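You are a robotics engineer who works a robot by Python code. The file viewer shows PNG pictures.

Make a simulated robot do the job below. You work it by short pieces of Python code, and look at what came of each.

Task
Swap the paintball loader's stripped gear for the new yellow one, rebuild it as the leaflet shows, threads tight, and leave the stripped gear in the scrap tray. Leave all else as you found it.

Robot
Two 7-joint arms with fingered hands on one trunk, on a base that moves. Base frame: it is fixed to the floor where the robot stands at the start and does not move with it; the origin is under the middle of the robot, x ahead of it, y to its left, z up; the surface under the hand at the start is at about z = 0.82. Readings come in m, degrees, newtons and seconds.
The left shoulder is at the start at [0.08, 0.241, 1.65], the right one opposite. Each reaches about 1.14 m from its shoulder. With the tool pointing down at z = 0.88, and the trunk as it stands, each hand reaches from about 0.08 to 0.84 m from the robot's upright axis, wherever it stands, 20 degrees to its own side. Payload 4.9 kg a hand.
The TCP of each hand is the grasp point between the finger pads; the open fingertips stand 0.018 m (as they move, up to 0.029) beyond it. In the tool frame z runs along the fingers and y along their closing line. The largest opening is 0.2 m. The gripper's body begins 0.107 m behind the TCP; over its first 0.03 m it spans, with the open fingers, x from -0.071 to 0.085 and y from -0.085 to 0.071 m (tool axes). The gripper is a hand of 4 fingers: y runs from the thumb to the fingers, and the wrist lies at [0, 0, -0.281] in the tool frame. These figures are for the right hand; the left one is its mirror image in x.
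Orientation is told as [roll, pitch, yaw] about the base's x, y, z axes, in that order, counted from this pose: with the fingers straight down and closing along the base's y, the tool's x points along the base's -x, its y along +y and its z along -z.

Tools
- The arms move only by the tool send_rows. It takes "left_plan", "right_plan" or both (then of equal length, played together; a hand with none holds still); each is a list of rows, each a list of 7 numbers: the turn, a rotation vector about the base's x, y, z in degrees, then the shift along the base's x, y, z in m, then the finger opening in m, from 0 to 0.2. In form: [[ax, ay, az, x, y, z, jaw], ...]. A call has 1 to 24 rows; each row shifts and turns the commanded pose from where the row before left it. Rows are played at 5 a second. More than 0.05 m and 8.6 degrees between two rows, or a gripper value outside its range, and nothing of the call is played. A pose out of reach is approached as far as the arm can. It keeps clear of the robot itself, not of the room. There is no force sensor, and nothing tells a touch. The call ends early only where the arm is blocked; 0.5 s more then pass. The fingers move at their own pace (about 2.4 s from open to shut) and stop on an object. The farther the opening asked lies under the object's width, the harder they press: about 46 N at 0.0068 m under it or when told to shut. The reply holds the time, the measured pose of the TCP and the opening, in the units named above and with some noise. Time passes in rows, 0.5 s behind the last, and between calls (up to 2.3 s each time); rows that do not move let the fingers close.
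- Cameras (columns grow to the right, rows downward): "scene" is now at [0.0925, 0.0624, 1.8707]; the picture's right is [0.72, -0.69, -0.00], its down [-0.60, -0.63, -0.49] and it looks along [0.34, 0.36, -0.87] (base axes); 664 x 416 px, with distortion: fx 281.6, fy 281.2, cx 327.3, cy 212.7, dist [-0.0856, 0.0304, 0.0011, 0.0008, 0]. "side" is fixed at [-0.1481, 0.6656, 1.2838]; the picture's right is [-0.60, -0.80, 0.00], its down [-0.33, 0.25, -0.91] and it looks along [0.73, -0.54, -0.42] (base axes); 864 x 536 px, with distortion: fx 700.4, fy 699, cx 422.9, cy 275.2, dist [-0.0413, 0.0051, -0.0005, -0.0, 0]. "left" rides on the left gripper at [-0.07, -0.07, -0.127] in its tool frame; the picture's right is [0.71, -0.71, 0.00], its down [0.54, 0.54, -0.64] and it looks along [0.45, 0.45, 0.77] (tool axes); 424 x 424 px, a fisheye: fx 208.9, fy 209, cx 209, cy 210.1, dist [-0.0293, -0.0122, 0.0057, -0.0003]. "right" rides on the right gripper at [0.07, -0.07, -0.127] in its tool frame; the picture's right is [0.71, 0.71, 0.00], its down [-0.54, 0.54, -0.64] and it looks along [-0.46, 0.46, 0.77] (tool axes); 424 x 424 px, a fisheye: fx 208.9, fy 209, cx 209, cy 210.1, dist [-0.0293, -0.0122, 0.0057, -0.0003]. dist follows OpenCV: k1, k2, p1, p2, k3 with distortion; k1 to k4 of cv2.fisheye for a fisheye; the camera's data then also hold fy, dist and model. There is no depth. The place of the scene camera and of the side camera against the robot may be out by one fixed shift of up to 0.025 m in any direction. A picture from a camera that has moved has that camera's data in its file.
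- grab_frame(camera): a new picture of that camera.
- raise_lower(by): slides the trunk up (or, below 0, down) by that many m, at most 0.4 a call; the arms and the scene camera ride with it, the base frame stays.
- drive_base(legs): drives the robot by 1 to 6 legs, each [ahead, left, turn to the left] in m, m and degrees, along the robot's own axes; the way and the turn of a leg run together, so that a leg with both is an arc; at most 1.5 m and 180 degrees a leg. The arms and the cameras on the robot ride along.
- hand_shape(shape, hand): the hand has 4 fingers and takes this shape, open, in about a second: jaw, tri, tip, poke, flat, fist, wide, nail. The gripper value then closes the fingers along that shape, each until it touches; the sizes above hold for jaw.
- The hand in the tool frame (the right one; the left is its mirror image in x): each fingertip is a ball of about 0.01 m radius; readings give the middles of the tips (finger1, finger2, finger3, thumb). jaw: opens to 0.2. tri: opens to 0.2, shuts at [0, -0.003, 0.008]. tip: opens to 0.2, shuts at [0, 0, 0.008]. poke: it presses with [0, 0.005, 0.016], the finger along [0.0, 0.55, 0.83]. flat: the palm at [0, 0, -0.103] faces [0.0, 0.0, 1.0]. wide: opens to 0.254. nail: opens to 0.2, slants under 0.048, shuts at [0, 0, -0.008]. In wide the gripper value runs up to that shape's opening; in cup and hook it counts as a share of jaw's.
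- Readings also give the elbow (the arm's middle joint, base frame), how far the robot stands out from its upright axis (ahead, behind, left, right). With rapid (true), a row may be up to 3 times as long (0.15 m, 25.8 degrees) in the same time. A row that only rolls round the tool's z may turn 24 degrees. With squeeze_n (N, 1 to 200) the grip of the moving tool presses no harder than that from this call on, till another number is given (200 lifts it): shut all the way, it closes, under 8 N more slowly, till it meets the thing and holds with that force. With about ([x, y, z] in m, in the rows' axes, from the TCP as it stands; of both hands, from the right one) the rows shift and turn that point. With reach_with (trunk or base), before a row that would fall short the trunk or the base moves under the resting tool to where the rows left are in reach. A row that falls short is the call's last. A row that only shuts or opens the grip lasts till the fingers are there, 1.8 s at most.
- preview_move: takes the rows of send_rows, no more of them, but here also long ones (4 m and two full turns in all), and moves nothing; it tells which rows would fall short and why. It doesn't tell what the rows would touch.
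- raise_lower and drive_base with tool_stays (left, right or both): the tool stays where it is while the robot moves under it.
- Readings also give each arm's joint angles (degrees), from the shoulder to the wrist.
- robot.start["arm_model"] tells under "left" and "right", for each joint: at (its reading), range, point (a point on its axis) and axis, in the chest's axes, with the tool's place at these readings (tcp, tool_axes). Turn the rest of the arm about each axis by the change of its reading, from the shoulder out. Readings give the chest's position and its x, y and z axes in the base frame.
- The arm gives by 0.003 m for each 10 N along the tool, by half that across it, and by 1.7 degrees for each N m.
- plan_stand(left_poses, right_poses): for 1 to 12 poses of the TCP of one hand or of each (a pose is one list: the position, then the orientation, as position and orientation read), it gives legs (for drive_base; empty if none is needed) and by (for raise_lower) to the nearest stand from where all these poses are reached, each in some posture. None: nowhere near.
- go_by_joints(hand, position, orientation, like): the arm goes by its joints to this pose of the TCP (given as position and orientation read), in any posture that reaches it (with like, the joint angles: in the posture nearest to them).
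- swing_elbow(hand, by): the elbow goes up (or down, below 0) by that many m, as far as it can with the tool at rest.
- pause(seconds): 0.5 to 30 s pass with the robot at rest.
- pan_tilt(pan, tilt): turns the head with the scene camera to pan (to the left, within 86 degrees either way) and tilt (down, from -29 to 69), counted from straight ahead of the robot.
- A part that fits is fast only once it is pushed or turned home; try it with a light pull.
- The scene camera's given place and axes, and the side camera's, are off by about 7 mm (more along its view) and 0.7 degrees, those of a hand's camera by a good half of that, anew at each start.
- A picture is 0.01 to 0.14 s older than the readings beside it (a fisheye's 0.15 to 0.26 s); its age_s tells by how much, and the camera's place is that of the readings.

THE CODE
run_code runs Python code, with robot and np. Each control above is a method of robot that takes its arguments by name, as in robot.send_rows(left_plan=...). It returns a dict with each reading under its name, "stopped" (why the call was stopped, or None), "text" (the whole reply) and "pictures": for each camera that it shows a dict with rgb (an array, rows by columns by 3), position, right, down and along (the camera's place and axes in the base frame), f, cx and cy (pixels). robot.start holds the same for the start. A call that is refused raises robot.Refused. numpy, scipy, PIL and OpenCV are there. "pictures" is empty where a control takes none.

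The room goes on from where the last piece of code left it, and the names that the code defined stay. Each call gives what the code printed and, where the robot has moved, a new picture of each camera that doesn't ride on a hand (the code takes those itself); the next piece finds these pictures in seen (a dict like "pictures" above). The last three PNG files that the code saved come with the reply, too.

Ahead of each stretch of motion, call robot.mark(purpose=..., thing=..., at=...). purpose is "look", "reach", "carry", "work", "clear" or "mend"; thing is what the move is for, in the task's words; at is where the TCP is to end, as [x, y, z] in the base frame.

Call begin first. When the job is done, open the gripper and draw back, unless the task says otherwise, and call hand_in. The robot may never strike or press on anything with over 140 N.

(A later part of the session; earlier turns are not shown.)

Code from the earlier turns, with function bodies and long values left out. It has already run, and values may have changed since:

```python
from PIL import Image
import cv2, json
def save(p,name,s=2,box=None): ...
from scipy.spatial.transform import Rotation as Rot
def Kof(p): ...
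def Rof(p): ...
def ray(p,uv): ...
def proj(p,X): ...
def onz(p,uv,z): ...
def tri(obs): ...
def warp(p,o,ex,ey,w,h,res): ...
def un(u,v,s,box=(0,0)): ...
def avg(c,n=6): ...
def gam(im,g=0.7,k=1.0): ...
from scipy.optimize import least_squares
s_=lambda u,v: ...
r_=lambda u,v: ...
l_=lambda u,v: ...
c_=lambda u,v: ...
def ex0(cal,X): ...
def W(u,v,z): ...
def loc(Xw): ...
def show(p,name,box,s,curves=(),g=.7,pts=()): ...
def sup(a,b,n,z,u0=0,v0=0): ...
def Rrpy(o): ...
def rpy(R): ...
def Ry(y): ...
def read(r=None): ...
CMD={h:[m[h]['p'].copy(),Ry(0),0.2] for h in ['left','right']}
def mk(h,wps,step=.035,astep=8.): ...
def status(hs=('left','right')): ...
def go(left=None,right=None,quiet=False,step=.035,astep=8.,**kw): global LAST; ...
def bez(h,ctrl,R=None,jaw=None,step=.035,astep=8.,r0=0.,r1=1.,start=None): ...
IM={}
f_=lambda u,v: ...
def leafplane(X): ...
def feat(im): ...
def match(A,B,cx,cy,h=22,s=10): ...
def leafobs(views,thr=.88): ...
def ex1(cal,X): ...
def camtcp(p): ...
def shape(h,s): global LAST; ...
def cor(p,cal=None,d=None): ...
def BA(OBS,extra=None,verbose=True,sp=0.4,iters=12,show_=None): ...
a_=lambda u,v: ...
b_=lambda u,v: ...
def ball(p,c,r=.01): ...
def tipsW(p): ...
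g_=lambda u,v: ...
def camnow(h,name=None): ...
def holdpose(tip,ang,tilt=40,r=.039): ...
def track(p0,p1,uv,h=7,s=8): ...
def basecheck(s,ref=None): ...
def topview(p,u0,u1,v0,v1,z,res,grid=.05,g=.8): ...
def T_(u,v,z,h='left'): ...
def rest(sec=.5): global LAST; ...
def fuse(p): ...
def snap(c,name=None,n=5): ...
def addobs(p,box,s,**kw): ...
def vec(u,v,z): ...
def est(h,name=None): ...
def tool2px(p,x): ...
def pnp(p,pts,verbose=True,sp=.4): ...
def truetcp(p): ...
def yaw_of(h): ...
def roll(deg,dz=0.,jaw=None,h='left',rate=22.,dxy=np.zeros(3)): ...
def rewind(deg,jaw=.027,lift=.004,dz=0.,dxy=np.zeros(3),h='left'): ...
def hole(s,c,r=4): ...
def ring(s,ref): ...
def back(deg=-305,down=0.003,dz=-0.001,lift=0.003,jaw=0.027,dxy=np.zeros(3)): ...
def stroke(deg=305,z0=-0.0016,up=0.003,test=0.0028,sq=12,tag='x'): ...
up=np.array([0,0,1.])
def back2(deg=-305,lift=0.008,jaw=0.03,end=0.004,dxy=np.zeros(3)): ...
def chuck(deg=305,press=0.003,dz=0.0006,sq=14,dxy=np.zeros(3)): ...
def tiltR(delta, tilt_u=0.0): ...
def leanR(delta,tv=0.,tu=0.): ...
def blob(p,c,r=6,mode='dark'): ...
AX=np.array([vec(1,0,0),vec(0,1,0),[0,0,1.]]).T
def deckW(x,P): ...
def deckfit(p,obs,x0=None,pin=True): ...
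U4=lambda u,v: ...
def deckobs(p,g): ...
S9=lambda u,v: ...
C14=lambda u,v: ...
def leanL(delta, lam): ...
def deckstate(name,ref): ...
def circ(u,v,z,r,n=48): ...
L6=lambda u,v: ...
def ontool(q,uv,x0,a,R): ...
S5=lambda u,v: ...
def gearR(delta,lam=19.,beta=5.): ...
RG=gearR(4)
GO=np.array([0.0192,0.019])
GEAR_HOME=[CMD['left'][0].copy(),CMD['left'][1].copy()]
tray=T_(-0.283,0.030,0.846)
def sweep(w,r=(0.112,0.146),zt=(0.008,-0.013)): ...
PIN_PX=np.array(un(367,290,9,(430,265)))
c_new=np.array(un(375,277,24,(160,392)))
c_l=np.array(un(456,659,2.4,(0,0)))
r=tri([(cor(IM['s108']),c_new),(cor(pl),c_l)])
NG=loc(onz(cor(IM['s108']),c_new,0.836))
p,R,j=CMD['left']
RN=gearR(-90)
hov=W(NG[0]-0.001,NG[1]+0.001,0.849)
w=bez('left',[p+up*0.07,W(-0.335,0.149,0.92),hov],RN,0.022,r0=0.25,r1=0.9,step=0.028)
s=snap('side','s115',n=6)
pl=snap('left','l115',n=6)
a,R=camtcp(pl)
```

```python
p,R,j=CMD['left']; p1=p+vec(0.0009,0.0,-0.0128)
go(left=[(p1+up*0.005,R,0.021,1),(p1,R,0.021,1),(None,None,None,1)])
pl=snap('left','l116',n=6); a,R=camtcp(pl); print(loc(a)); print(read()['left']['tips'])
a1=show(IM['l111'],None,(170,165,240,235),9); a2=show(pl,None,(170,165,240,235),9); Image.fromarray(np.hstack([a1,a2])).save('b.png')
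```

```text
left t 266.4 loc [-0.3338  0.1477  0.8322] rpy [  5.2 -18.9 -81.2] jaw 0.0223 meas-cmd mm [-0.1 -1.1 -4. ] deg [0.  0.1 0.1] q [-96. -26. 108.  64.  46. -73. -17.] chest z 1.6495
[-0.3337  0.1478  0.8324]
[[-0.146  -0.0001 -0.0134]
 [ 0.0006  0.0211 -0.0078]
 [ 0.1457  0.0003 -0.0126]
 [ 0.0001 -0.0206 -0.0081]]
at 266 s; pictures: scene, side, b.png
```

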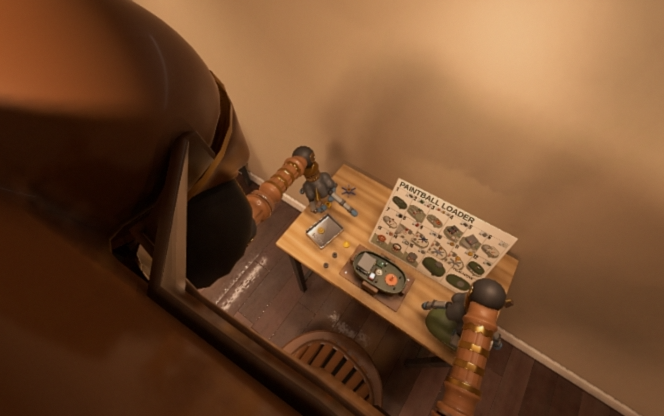

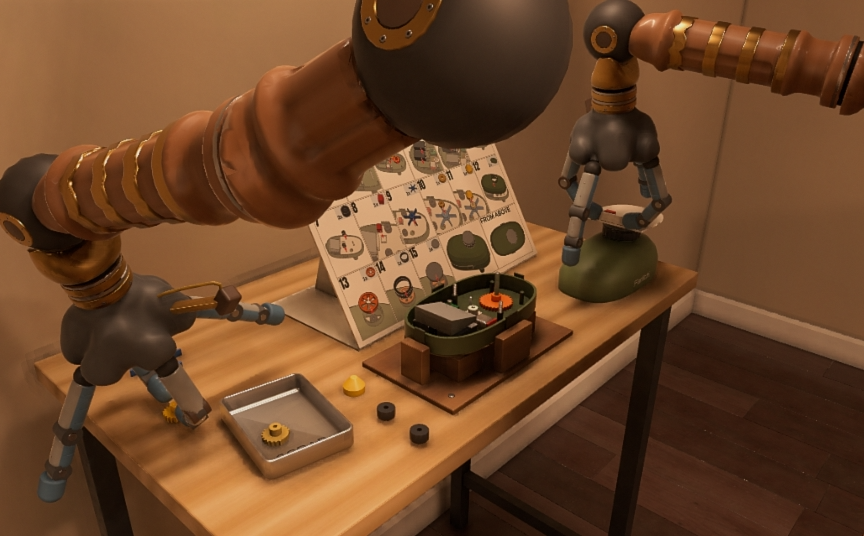

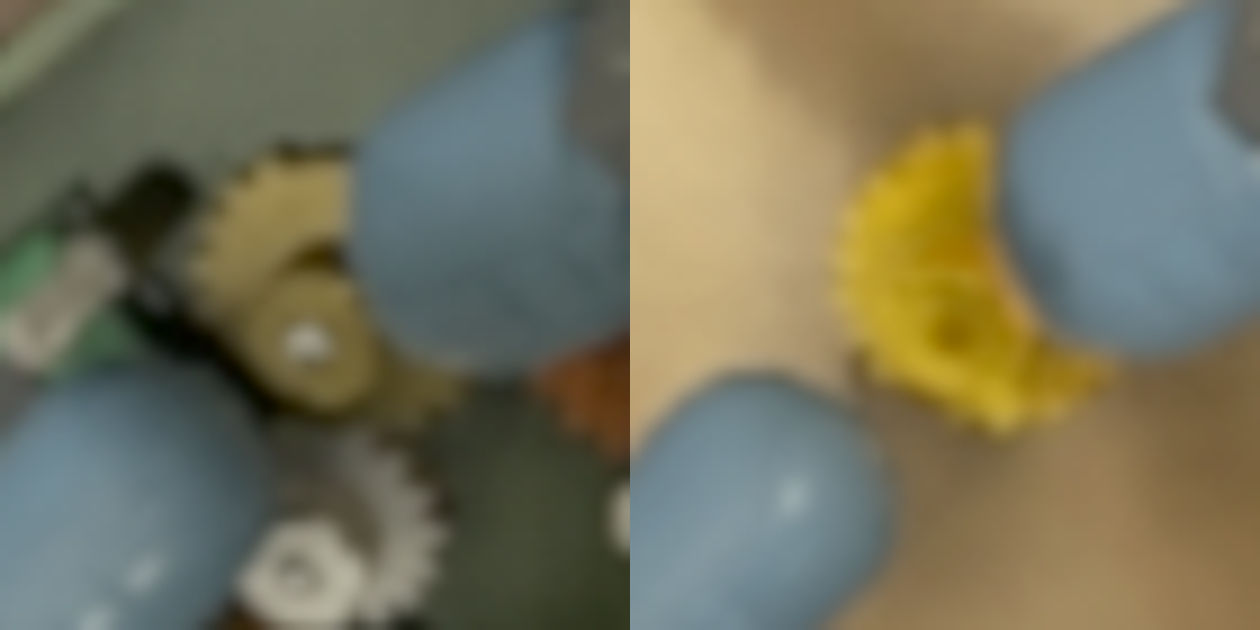

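```python
c_l=np.array(un(325,330,9,(170,165))); r=tri([(cor(IM['s108']),c_new),(cor(pl),c_l)]); print(loc(r[0]),r[1]); NGW=r[0]
d=loc(r[0])-loc(a); print(d)
p,R,j=CMD['left']; p1=p+vec(0,np.clip(d[1],-0.001,0.001),0)
go(left=[(p1,R,0.014,1),(None,None,0.002,1),(None,None,0.002,1)],squeeze_n=8)
pl=snap('left','l117',n=6); print(read()['left']['tips'])
robot.mark(purpose='carry',thing='new yellow gear',at=list(W(GO[0],GO[1],0.881)))
p,R,j=CMD['left']
go(left=[(p+up*0.006,R,None,1),(p+up*0.016,R,None,1),(p+up*0.03,R,None,1)])
pl2=snap('left','l118',n=6); s=snap('side','s118',n=6); print(read()['left']['tips'])
ims=[show(IM[k],None,(170,165,240,235),6) for k in ('l112','l117','l118')]; Image.fromarray(np.hstack(ims)).save('b.png')
show(s,'a.png',(120,340,230,440),9)
```

```text
[-0.3344  0.1458  0.8359] [0.0011, 0.0011]
[-0.0007 -0.002   0.0035]
left t 268.3 loc [-0.3339  0.1469  0.8336] rpy [  5.3 -18.9 -81.2] jaw 0.0046 meas-cmd mm [ 0.  -1.  -2.6] deg [ 0.  -0.   0.1] q [-96. -26. 108.  64.  46. -74. -18.] chest z 1.6496
[[-0.1318 -0.0002 -0.0021]
 [ 0.0003  0.0149 -0.0064]
 [ 0.1315 -0.0003 -0.0007]
 [-0.0004 -0.011  -0.0081]]
left t 269.4 loc [-0.3329  0.1457  0.8619] rpy [  5.3 -18.9 -81.2] jaw 0.0046 meas-cmd mm [-1.  -2.2 -4.3] deg [ 0.  -0.   0.1] q [-92. -25. 106.  70.  44. -78. -15.] chest z 1.6495
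[[-0.128   0.0005  0.0008]
 [ 0.0003  0.0149 -0.0064]
 [ 0.1229 -0.0011  0.0038]
 [-0.0004 -0.011  -0.0081]]
at 269 s; pictures: scene, side, b.png, a.png
```

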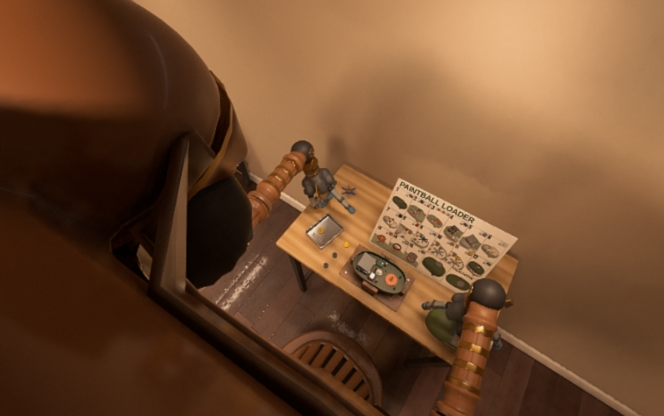

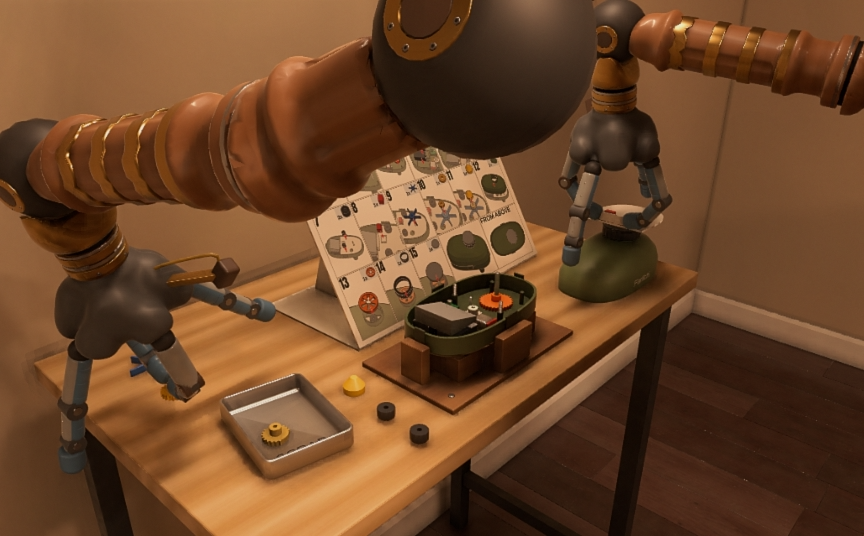

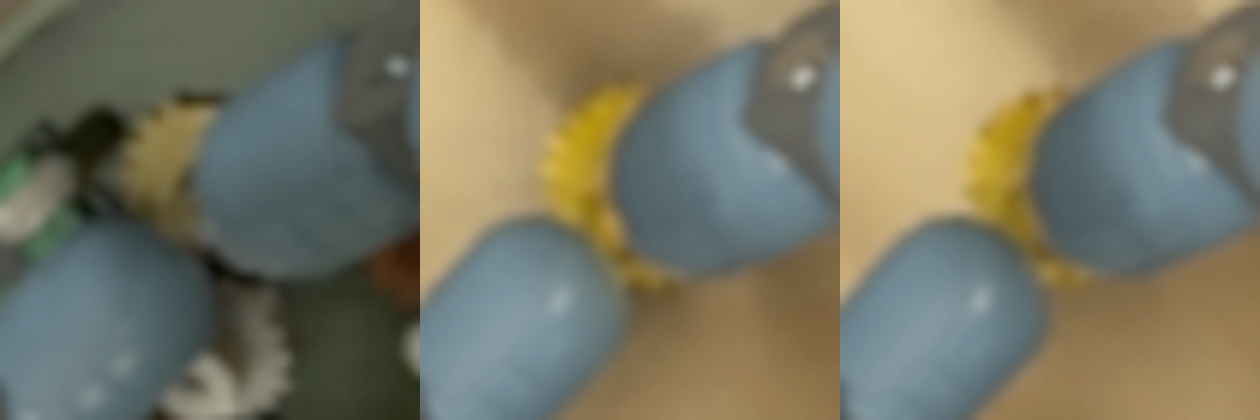

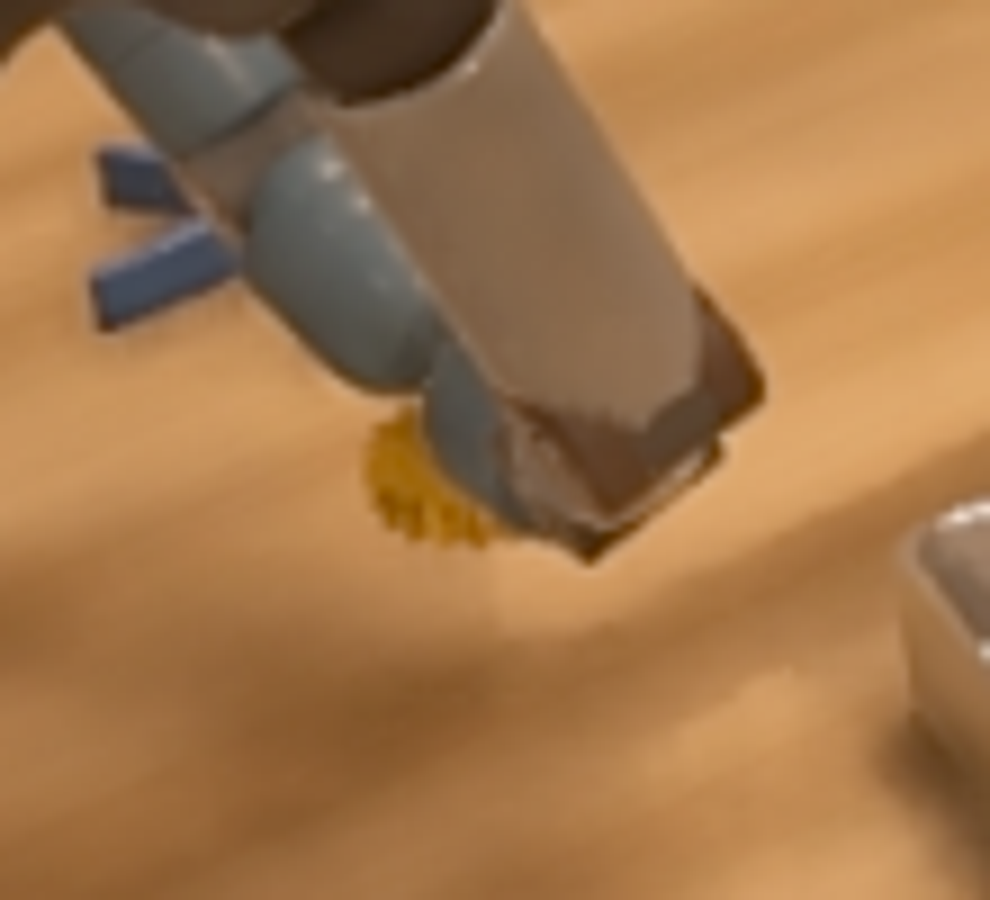

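```python
p,R,j=CMD['left']; hov=GEAR_HOME[0]+up*0.0245
w=bez('left',[p+up*0.12,W(-0.16,0.03,1.0),W(0.02,0.015,1.02),W(0.0165,0.019,0.96),hov],RG,None,r0=0.1,r1=0.8)
def leafd(Xw):
    u,v,z=loc(Xw); return 0.867*(0.1398+0.036*u+0.5735*(z-0.8847)-v) if u>-0.12 else 1
print(len(w),'min leaflet clearance',min(leafd(a[0]+a[1]@np.array([-r,0,zt])) for a in w for r,zt in((0.112,0.008),(0.146,-0.013))))
sweep(w[::2])
```

```text
21 min leaflet clearance 0.028326554334551782
[-0.334  0.146  0.879] [[-0.437, 0.15, 0.835], [-0.226, 0.144, 0.908]]
[-0.323  0.14   0.911] [[-0.426, 0.143, 0.867], [-0.214, 0.137, 0.94]]
[-0.295  0.124  0.941] [[-0.397, 0.106, 0.897], [-0.188, 0.144, 0.969]]
[-0.254  0.104  0.963] [[-0.349, 0.061, 0.919], [-0.156, 0.15, 0.992]]
[-0.206  0.082  0.978] [[-0.286, 0.016, 0.935], [-0.123, 0.153, 1.007]]
[-0.153  0.062  0.988] [[-0.212, -0.023, 0.944], [-0.093, 0.152, 1.016]]
[-0.1    0.044  0.991] [[-0.133, -0.054, 0.947], [-0.067, 0.148, 1.02]]
[-0.049  0.03   0.986] [[-0.056, -0.073, 0.942], [-0.043, 0.139, 1.015]]
[-0.006  0.022  0.969] [[-0.002, -0.082, 0.925], [-0.011, 0.13, 0.998]]
[0.015 0.02  0.936] [[0.018, -0.083, 0.892], [0.01, 0.128, 0.965]]
[0.016 0.021 0.907] [[0.02, -0.083, 0.863], [0.011, 0.129, 0.936]]
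at 269 s; pictures: none, as the robot has not moved
```

```python
go(left=w+[(None,None,None,1)])
s=snap('side','s119',n=8); pl=snap('left','l119',n=8); print(read()['left']['tips']); a,R=camtcp(pl); print(loc(a)); basecheck(s,IM['s114'])
a1=show(IM['s113'],None,(445,265,505,315),10,g=.5); a2=show(s,None,(445,265,505,315),10,g=.5); Image.fromarray(np.hstack([a1,a2])).save('a.png')
a1=show(IM['l113'],None,(165,150,255,250),7); a2=show(pl,None,(165,150,255,250),7); Image.fromarray(np.hstack([a1,a2])).save('b.png')
```

```text
left t 274.4 loc [0.0212 0.0184 0.9059] rpy [  5.3 -18.8  12.9] jaw 0.0046 meas-cmd mm [-1.5 -5.1 -1.3] deg [-0.   0.1  0.2] q [-80.  65. 142. 106. -30. -38.  41.] chest z 1.6495
[[-0.128   0.0005  0.0008]
 [-0.0008  0.0131 -0.0078]
 [ 0.1229 -0.0011  0.0038]
 [-0.0004 -0.011  -0.0081]]
[0.0211 0.0177 0.9058]
base px shift: cover corner ([-0.15000000596046448, 0.029999999329447746], 0.99) left cover corner ([-0.019999999552965164, 0.029999999329447746], 0.99) tab ([0.09000000357627869, -0.09000000357627869], 0.93)
at 274 s; pictures: scene, side, a.png, b.png
```

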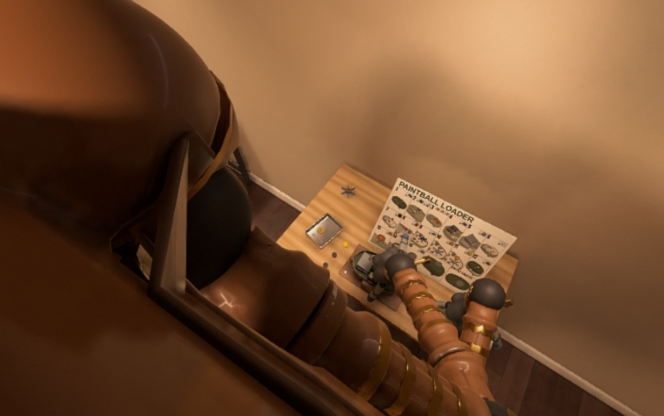

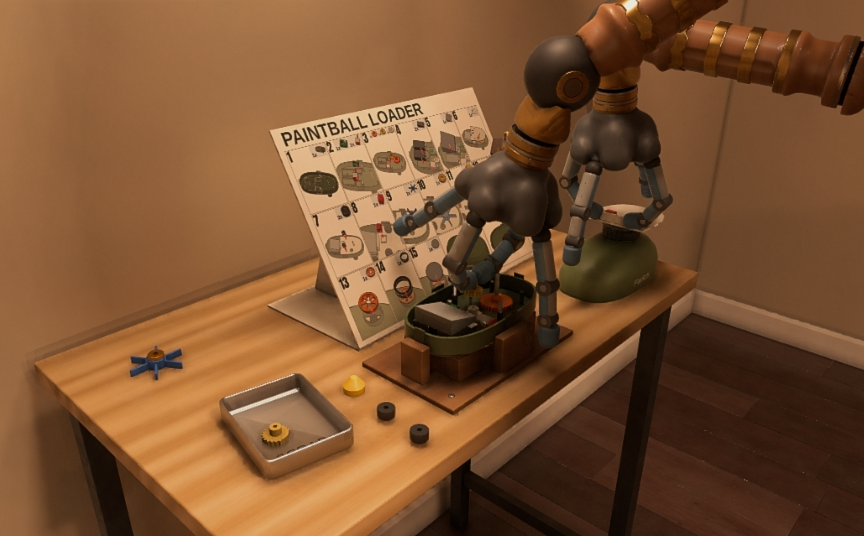

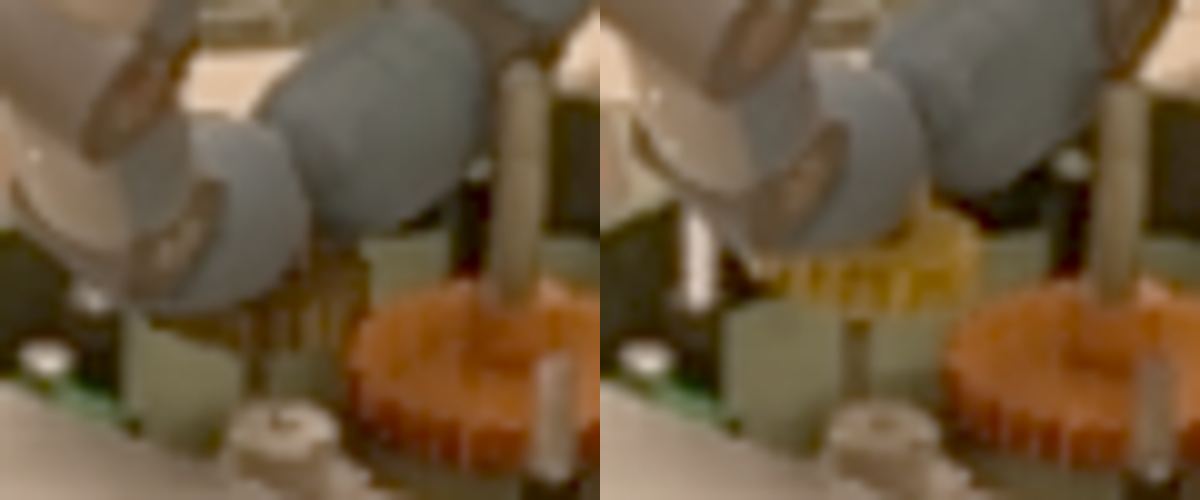

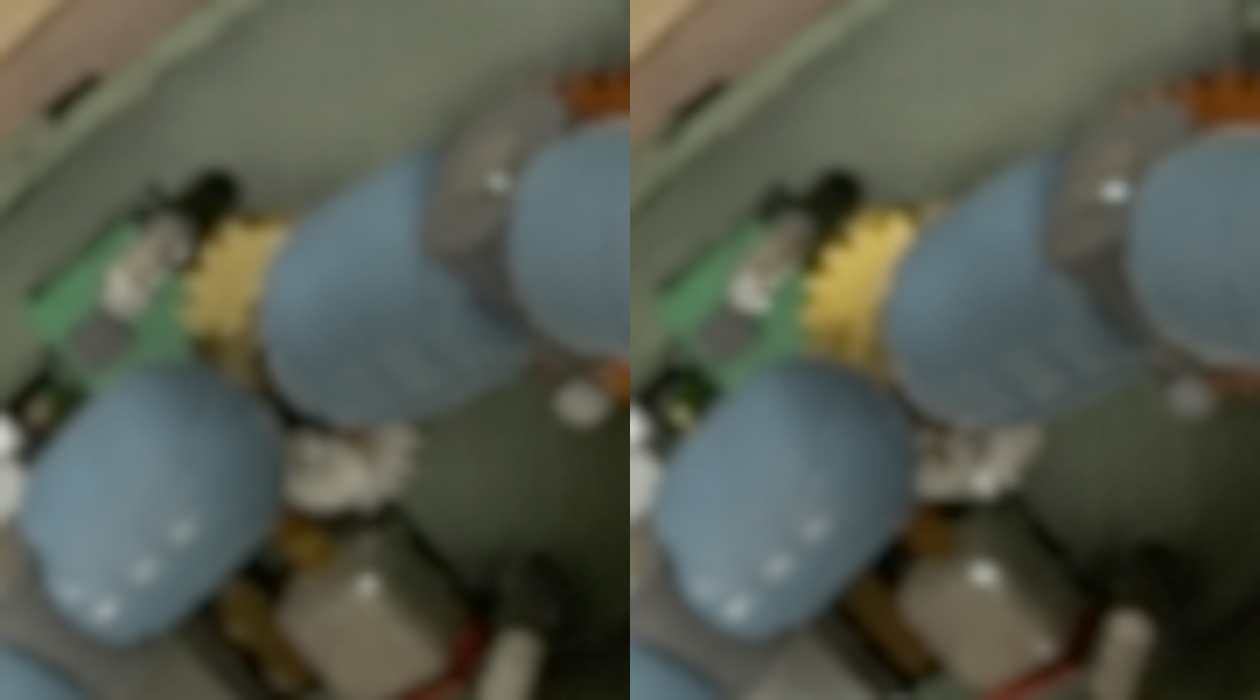

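```python
def gearcurves(c,tilt=(0,0),r=0.0150,th=0.005,hh=0.0138):
    Rg=AX@Rot.from_rotvec([tilt[0],tilt[1],0],degrees=True).as_matrix(); an=np.linspace(0,2*np.pi,61)
    ring_=lambda r,z:W(*c)+(Rg@np.array([r*np.cos(an),r*np.sin(an),0*an+z])).T
    return [ring_(r,0),ring_(r,th),ring_(0.0063,hh)]
cN=loc(onz(cor(IM['s108']),c_new,0.8356)); cN[2]=0.8218; print(cN)
a1=show(IM['s108'],None,(158,390,198,430),15,curves=gearcurves(cN))
a2=show(IM['l116'],None,(185,172,235,222),12,curves=gearcurves(cN))
Image.fromarray(np.hstack([a1,a2])).save('c.png')
c0=np.array([0.0205,0.0185,0.8935])
a1=show(s,None,(452,272,492,312),15,g=.5,curves=gearcurves(c0)); a2=show(pl,None,(180,170,230,220),12,curves=gearcurves(c0))
b1=show(s,None,(452,272,492,312),15,g=.5); b2=show(pl,None,(180,170,230,220),12)
Image.fromarray(np.vstack([np.hstack([a1,a2]),np.hstack([b1,b2])])).save('a.png')
```

```text
[-0.3346  0.1476  0.8218]
at 274 s; pictures: c.png, a.png
```

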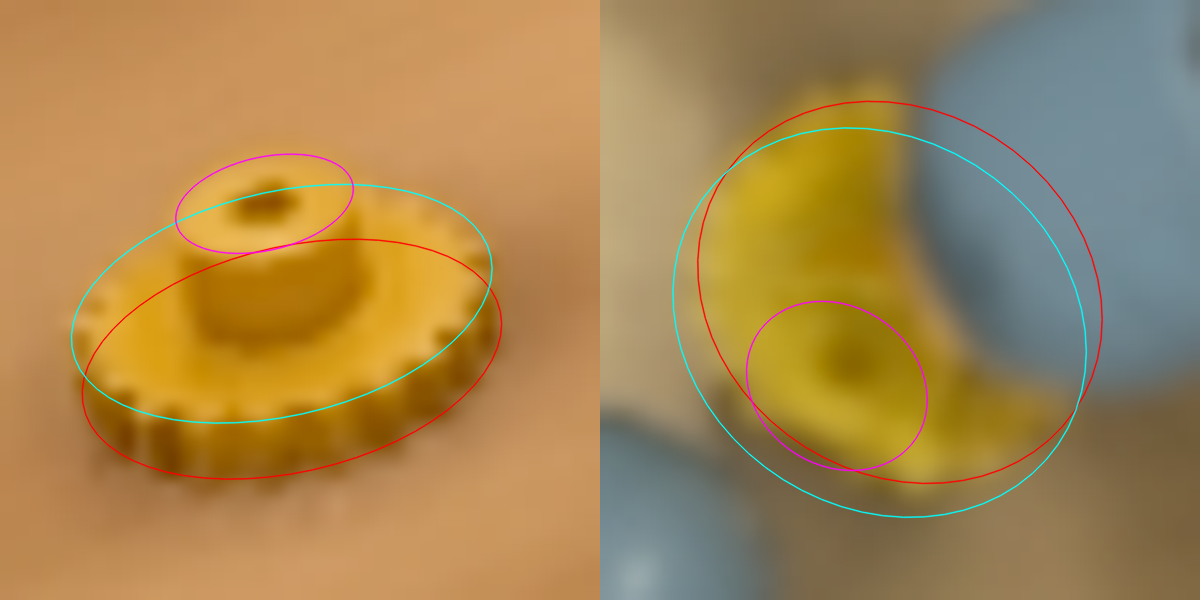

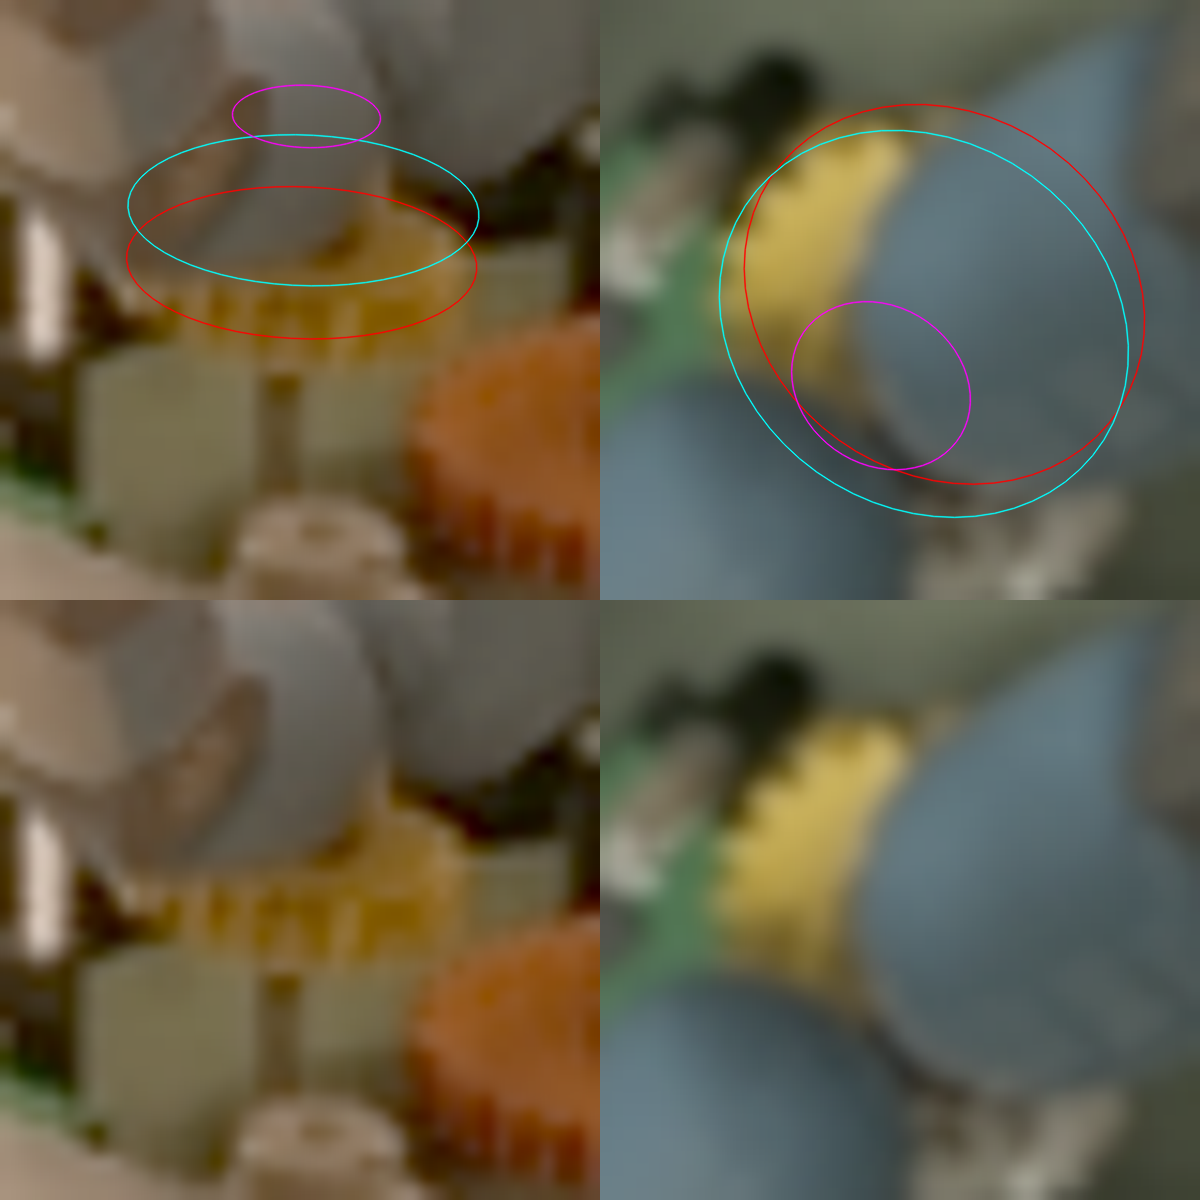

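```python
a1=show(IM['l111'],None,(110,110,310,310),3.2); a2=show(IM['l119'],None,(110,110,310,310),3.2); Image.fromarray(np.hstack([a1,a2])).save('a.png')
```

```text
at 274 s; pictures: a.png
```

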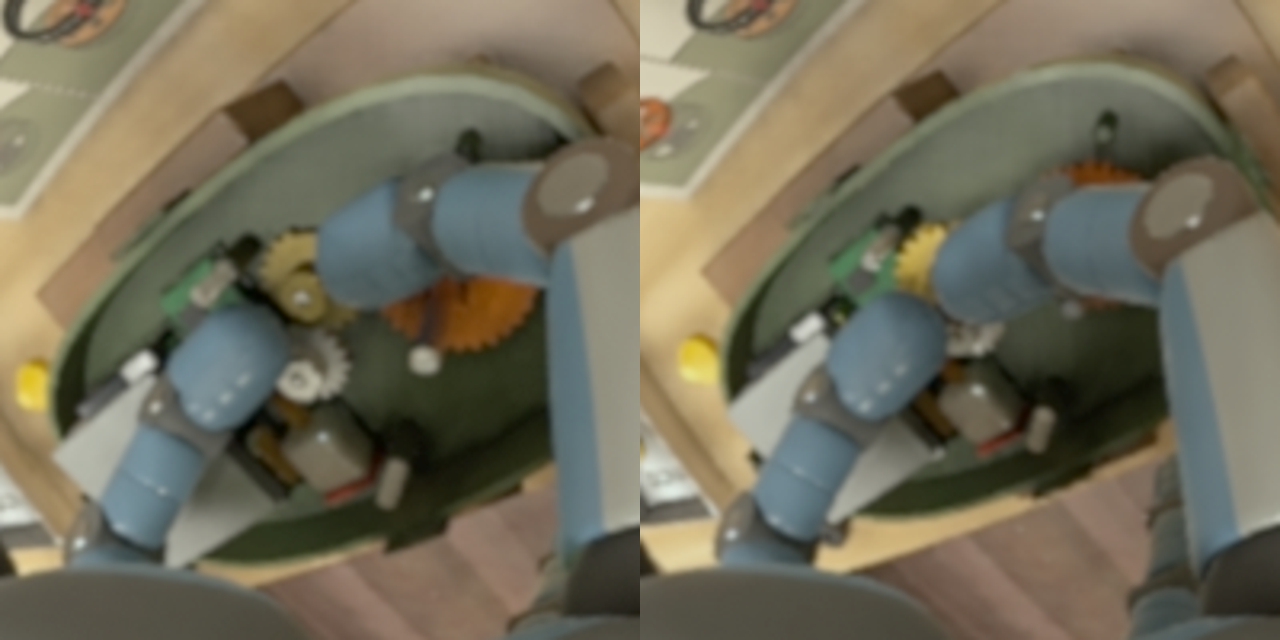

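```python
from scipy.ndimage import map_coordinates
def patch(p,Xw,half=0.006,res=0.00025,q=None):
    q=q or cor(p); n=int(round(half/res)); g=np.arange(-n,n+1)*res; gu,gv=np.meshgrid(g,g)
    P=Xw+gu.reshape(-1,1)*AX[:,0]+gv.reshape(-1,1)*AX[:,1]; uv=proj(q,P)
    im=np.log(p['rgb'].astype(np.float32)+15)
    return np.stack([map_coordinates(im[...,c],[uv[:,1],uv[:,0]],order=3,mode='nearest').reshape(2*n+1,2*n+1) for c in range(3)],-1).astype(np.float32)
def findpt(pA,pB,Xw,half=0.005,srch=0.004,res=0.00025):
    A=patch(pA,Xw,half,res); B=patch(pB,Xw,half+srch,res); m=cv2.matchTemplate(B,A,cv2.TM_CCOEFF_NORMED); iy,ix=np.unravel_index(m.argmax(),m.shape); n=m.shape[0]//2
    if not(0<iy<2*n and 0<ix<2*n): return None,0
    sx=(m[iy,ix-1]-m[iy,ix+1])/(2*(m[iy,ix-1]-2*m[iy,ix]+m[iy,ix+1])); sy=(m[iy-1,ix]-m[iy+1,ix])/(2*(m[iy-1,ix]-2*m[iy,ix]+m[iy+1,ix]))
    return proj(cor(pB),Xw+(ix+sx-n)*res*AX[:,0]+(iy+sy-n)*res*AX[:,1]),float(m.max())
def register(pB,pA,F,minsc=0.75,verbose=True):
    pB.pop('d',None)
    for it in range(2):
        pts=[]; info=[]
        for k,Xw in F.items():
            uv,sc=findpt(pA,pB,Xw); info.append('%s %.2f'%(k,sc))
            if uv is not None and sc>minsc: pts.append((Xw,uv))
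        out=pnp(pB,pts,verbose=verbose and it==1)
    if verbose: print(info)
    return out
L32=lambda u,v:np.array(un(u,v,3.2,(110,110))); pA=IM['l111']; pA.pop('d',None); qA=cor(pA); qs=cor(IM['s114'])
anch={'pin':(np.array(un(433,583,8,(150,130))),PIN_PX),'white':(np.array(un(428,792,8,(150,130))),S9(387,383)),'shaft':(np.array(un(742,742,8,(150,130))),S9(606,76)),'studF':(L32(388,497),S9(635,328))}
FA={}
for k,(x1,x2) in anch.items():
    r=tri([(qA,x1),(qs,x2)]); FA[k]=r[0]; print(k,loc(r[0]),r[1])
pnp(pA,[(FA[k],anch[k][0]) for k in FA]); qA=cor(pA)
for k,(x1,x2) in anch.items():
    r=tri([(qA,x1),(qs,x2)]); FA[k]=onz(qA,x1,r[0][2]); print(k,loc(FA[k]),r[1])
PINW=FA['pin']
FG={'shaft':FA['shaft'],'studF':onz(qA,L32(392,485),0.895)}
for k,uv,z in [('tab',(141,367),0.884),('pcb',(168,298),0.872),('cap',(348,487),0.878),('postB',(469,145),0.880),('postbase',(243,250),0.872),('ramp',(62,452),0.9046),('block',(229,108),0.873),('plate',(44,297),0.825),('motor',(288,452),0.880),('rimL',(165,215),0.888)]:
    FG[k]=onz(qA,L32(*uv),z)
for k in ('l110','l112','l113','l119'):
    print(k); register(IM[k],pA,FG)
```

```text
pin [0.0181 0.019  0.8831] [0.0006, 0.0006]
white [-0.0005 -0.0004  0.8818] [0.0003, 0.0003]
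shaft [0.0489 0.0009 0.9121] [0.0003, 0.0003]
studF [ 0.0094 -0.0353  0.8988] [0.0002, 0.0002]
d [-0.3 -0.1 -0.2] [-0.01  0.01 -0.  ] res [0.3 0.1 0.1 0.1] tcp [0.0184 0.0193 0.8818]
pin [0.0179 0.0192 0.8831] [0.0004, 0.0004]
white [-0.0004 -0.0004  0.8818] [0.0001, 0.0001]
shaft [0.049  0.0009 0.9121] [0.0001, 0.0001]
studF [ 0.0094 -0.0353  0.8988] [0.0001, 0.0001]
l110
d [-0.3  0.3 -0.5] [ 0.01 -0.01  0.04] res [0.3 0.1 0.7 0.1 2.6 1.3 0.3 0.9 0.2 0.2 0.6 0.2] tcp [0.0171 0.0175 0.8908]
['shaft 0.98', 'studF 0.99', 'tab 0.98', 'pcb 0.97', 'cap 0.93', 'postB 0.75', 'postbase 0.98', 'ramp 0.96', 'block 1.00', 'plate 1.00', 'motor 0.98', 'rimL 0.97']
l112
d [ 0.   0.3 -0.8] [ 0.01  0.01 -0.03] res [0.2 0.3 0.1 0.5 0.2 1.7 0.3 0.3 0.3 0.2 0.5 0.1] tcp [0.0179 0.0187 0.8797]
['shaft 0.99', 'studF 0.99', 'tab 0.99', 'pcb 0.97', 'cap 0.98', 'postB 0.79', 'postbase 0.99', 'ramp 1.00', 'block 0.99', 'plate 0.98', 'motor 0.99', 'rimL 0.93']
l113
d [-0.3  0.2 -0.2] [ 0.03  0.   -0.  ] res [1.  0.5 0.5 0.3 0.3 1.4 0.3 1.3 0.3 0.2 0.5 0.4] tcp [0.0163 0.0183 0.8995]
['shaft 0.83', 'studF 0.98', 'tab 0.98', 'pcb 0.96', 'cap 0.97', 'postB 0.80', 'postbase 0.92', 'ramp 0.90', 'block 0.99', 'plate 0.99', 'motor 0.98', 'rimL 0.94']
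l119
d [ 0.2  0.5 -0.2] [ 0.05 -0.04  0.02] res [1.4 0.6 0.  2.1 1.5 0.3 0.4 0.3 0.6 0.9] tcp [0.0206 0.0181 0.9057]
['shaft 0.73', 'studF 0.98', 'tab 0.98', 'pcb 0.98', 'cap 0.97', 'postB 0.80', 'postbase 0.94', 'ramp 0.00', 'block 0.99', 'plate 0.99', 'motor 0.98', 'rimL 0.96']
at 274 s; pictures: none, as the robot has not moved
```

```python
def sdist(poly,uv): 
    h=cv2.convexHull((poly*64).astype(np.float32)); return cv2.pointPolygonTest(h,(float(uv[0]*64),float(uv[1]*64)),True)/64
def gearfit(obs,x0,prior=None):
    def f(x):
        cs=gearcurves(x[:3],x[3:]); r=[]
        for p,kind,uv in obs:
            q=cor(p); poly=np.vstack([proj(q,cs[0]),proj(q,cs[1])]) if kind=='sil' else proj(q,cs[1])
            r.append(sdist(poly,uv)/.4)
        r+=[x[3]/6,x[4]/6]
        if prior is not None: r.append((cs[2][:-1].mean(0)[2]-prior)/.0015)
        return np.array(r)
    s_=least_squares(f,x0,x_scale=[.001]*3+[2,2],diff_step=None,jac=lambda x:np.array([(f(x+e)-f(x-e))/(2*e.sum()) for e in np.diag([2e-4]*3+[.5]*2)]).T)
    cov=np.linalg.inv(s_.jac.T@s_.jac); return s_.x,np.sqrt(np.diag(cov)),s_.fun.round(1)
H=lambda u,v:np.array(un(u-600,v,12,(180,170))); S15=lambda u,v:np.array(un(u,v,15,(452,272)))
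pl=IM['l119']; s=IM['s119']
obs=[(pl,'sil',H(*c)) for c in [(712,305),(718,255),(742,200),(783,150),(832,116),(885,108),(940,106)]]
obs+=[(s,'sil',S15(*c)) for c in [(190,345),(250,360),(310,366),(380,360),(430,343),(469,275),(420,205),(455,230)]]+[(s,'top',S15(*c)) for c in [(200,293),(280,300),(350,302),(410,293)]]
a,R=truetcp(pl)
x,sd,res=gearfit(obs,np.array([0.02,0.018,0.892,0,0]),prior=a[2]+0.001); print(x.round(4),sd.round(4),res)
print('pin',loc(PINW),'tcp',loc(a))
a1=show(s,None,(452,272,492,312),15,g=.5,curves=gearcurves(x[:3],x[3:]),pts=[PINW]); a2=show(pl,None,(180,170,230,220),12,curves=gearcurves(x[:3],x[3:]),pts=[PINW])
Image.fromarray(np.hstack([a1,a2])).save('a.png')
```

```text
[0.0184 0.019  0.8914 1.1554 3.5285] [0.0003 0.0002 0.0003 1.7709 1.176 ] [-0.2 -0.1 -0.4 -0.5 -0.8  0.6  0.2 -0.3 -0.4 -0.7 -0.7 -0.7 -1.8  0.4
 -0.2 -0.3  1.1  0.8  0.5  0.2  0.6 -1. ]
pin [0.0179 0.0192 0.8831] tcp [0.0206 0.0181 0.9057]
at 274 s; pictures: a.png
```

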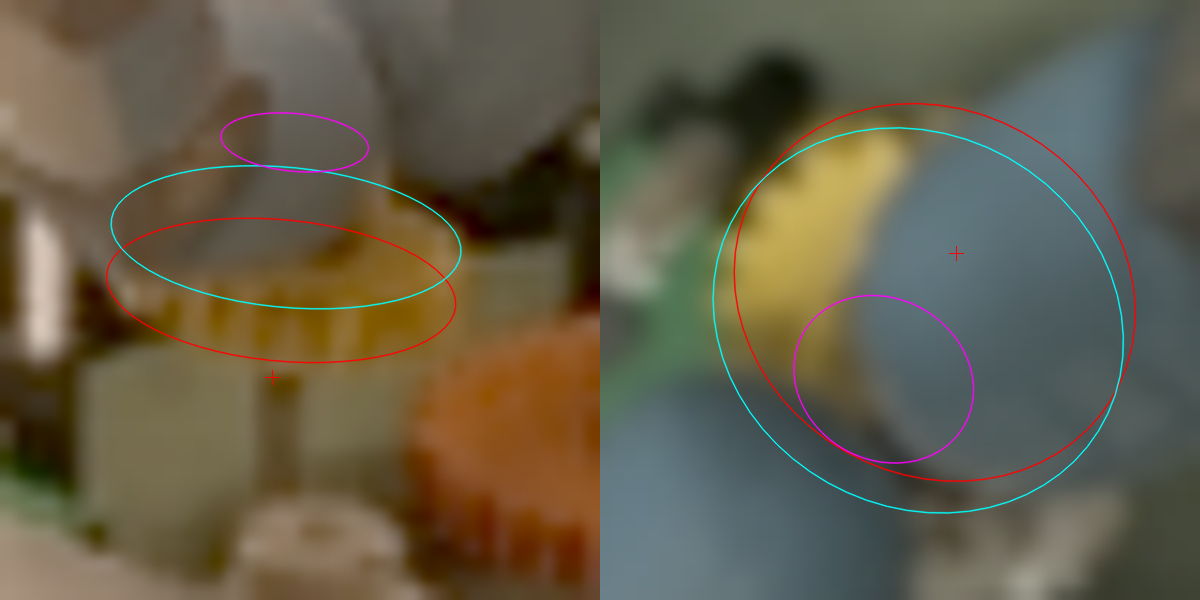

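```python
GEAR_T=R.T@(W(*x[:3])-a); print('gear bottom in tool',GEAR_T); GEAR_REF=(a.copy(),x.copy())
p,R_,j=CMD['left']
go(left=[(p+vec(-0.0002,0,-0.0068),R_,None,2),(None,None,None,1)])
s=snap('side','s120',n=8); pl=snap('left','l120',n=8); print(read()['left']['tips'])
a,R=register(pl,IM['l111'],FG); g=loc(a+R@GEAR_T); print('gear bottom',g,'pin',loc(PINW))
print('gear in hand shift',track(IM['l119'],pl,(196,188),h=4,s=4))
a1=show(s,None,(452,276,492,316),15,g=.5,curves=gearcurves(g,x[3:]),pts=[PINW]); a2=show(pl,None,(180,170,230,220),12,curves=gearcurves(g,x[3:]),pts=[PINW])
Image.fromarray(np.hstack([a1,a2])).save('a.png')
```

```text
gear bottom in tool [0.0037 0.0008 0.014 ]
left t 275.9 loc [0.019  0.0196 0.8981] rpy [  5.2 -18.8  12.9] jaw 0.0047 meas-cmd mm [-0.6 -2.9 -2.3] deg [-0.1  0.1  0.2] q [-80.  64. 142. 104. -30. -38.  41.] chest z 1.6494
[[-0.128   0.0005  0.0008]
 [-0.0008  0.0131 -0.0078]
 [ 0.1229 -0.0011  0.0038]
 [-0.0004 -0.011  -0.0081]]
d [-0.4 -0.4 -0.3] [ 0.04 -0.03  0.04] res [0.5 1.1 0.7 0.1 1.8 1.8 0.4 0.3 0.4 0.3 0.2] tcp [0.0199 0.0181 0.8979]
['shaft 0.96', 'studF 0.97', 'tab 0.99', 'pcb 0.96', 'cap 0.98', 'postB 0.82', 'postbase 0.93', 'ramp 0.00', 'block 0.99', 'plate 0.99', 'motor 0.98', 'rimL 0.97']
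gear bottom [0.0178 0.019  0.8836] pin [0.0179 0.0192 0.8831]
gear in hand shift ([-0.029999999329447746, -0.05999999865889549], 0.99)
at 276 s; pictures: scene, side, a.png
```

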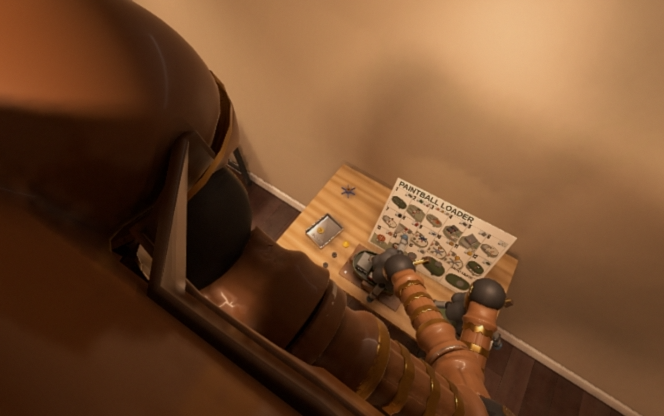

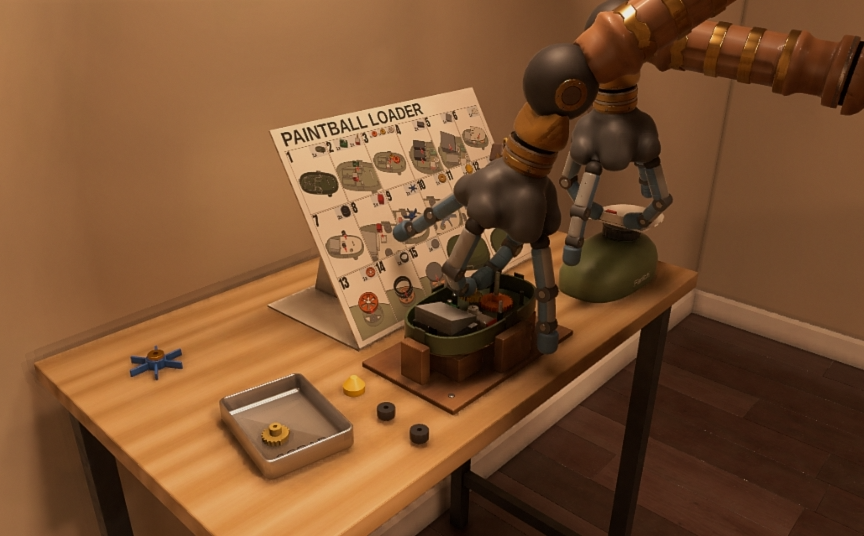

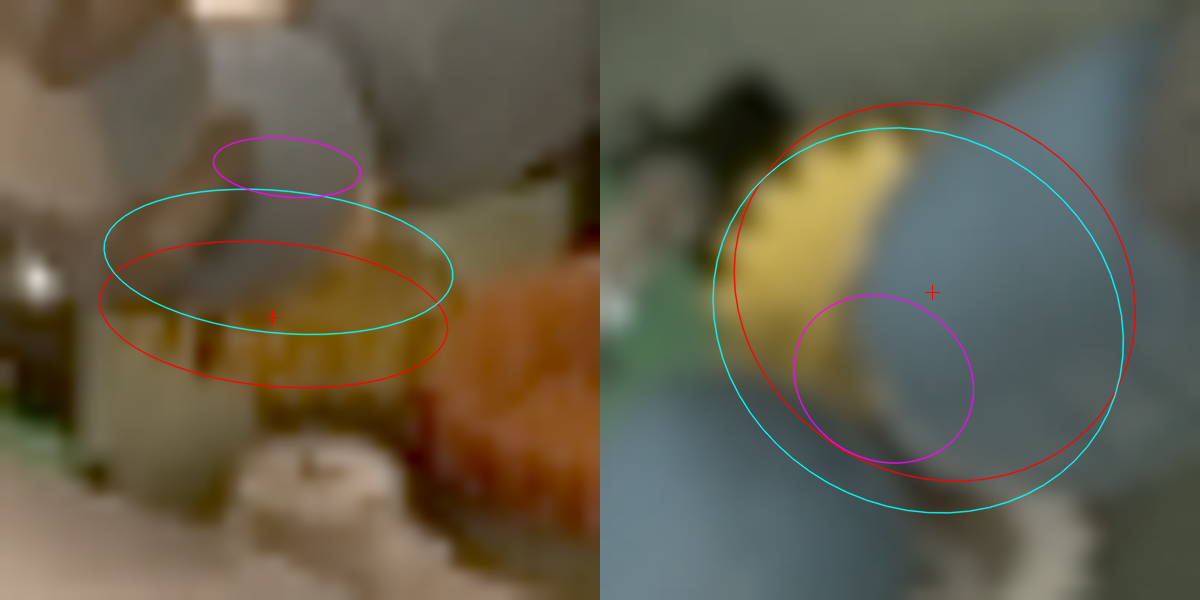

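```python
robot.mark(purpose='carry',thing='new yellow gear',at=list(W(0.020,0.018,0.8825)))
p,R_,j=CMD['left']
go(left=[(p+vec(0.0002,0,-0.006),R_,None,3),(None,None,None,1)])
s=snap('side','s121',n=8); pl=snap('left','l121',n=8); print(read()['left']['tips'])
a,R=register(pl,IM['l111'],FG); g=loc(a+R@GEAR_T); print('gear bottom',g,'pin',loc(PINW))
print('gear in hand shift',track(IM['l119'],pl,(196,188),h=4,s=4))
a1=show(s,None,(452,276,492,316),15,g=.5,curves=gearcurves(g,x[3:]),pts=[PINW]); a2=show(pl,None,(180,170,230,220),12,curves=gearcurves(g,x[3:]),pts=[PINW])
Image.fromarray(np.hstack([a1,a2])).save('a.png')
```

```text
left t 276.8 loc [0.0194 0.0199 0.8926] rpy [  5.2 -18.8  12.9] jaw 0.0047 meas-cmd mm [-0.4 -3.  -1.8] deg [-0.1  0.1  0.2] q [-80.  64. 142. 104. -30. -37.  42.] chest z 1.6494
[[-0.128   0.0005  0.0008]
 [-0.0008  0.0131 -0.0078]
 [ 0.1229 -0.0011  0.0038]
 [-0.0004 -0.011  -0.0081]]
d [-0.5  0.1  0.1] [ 0.03 -0.02  0.01] res [0.2 0.5 0.6 0.1 2.3 1.5 0.3 1.2 0.3 0.3 0.8 0.3] tcp [0.018  0.0187 0.8918]
['shaft 0.97', 'studF 0.98', 'tab 0.97', 'pcb 0.96', 'cap 0.95', 'postB 0.82', 'postbase 0.94', 'ramp 0.85', 'block 0.99', 'plate 0.99', 'motor 0.97', 'rimL 0.98']
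gear bottom [0.0158 0.0196 0.8775] pin [0.0179 0.0192 0.8831]
gear in hand shift ([1.5800000429153442, -1.399999976158142], 0.97)
at 277 s; pictures: scene, side, a.png
```

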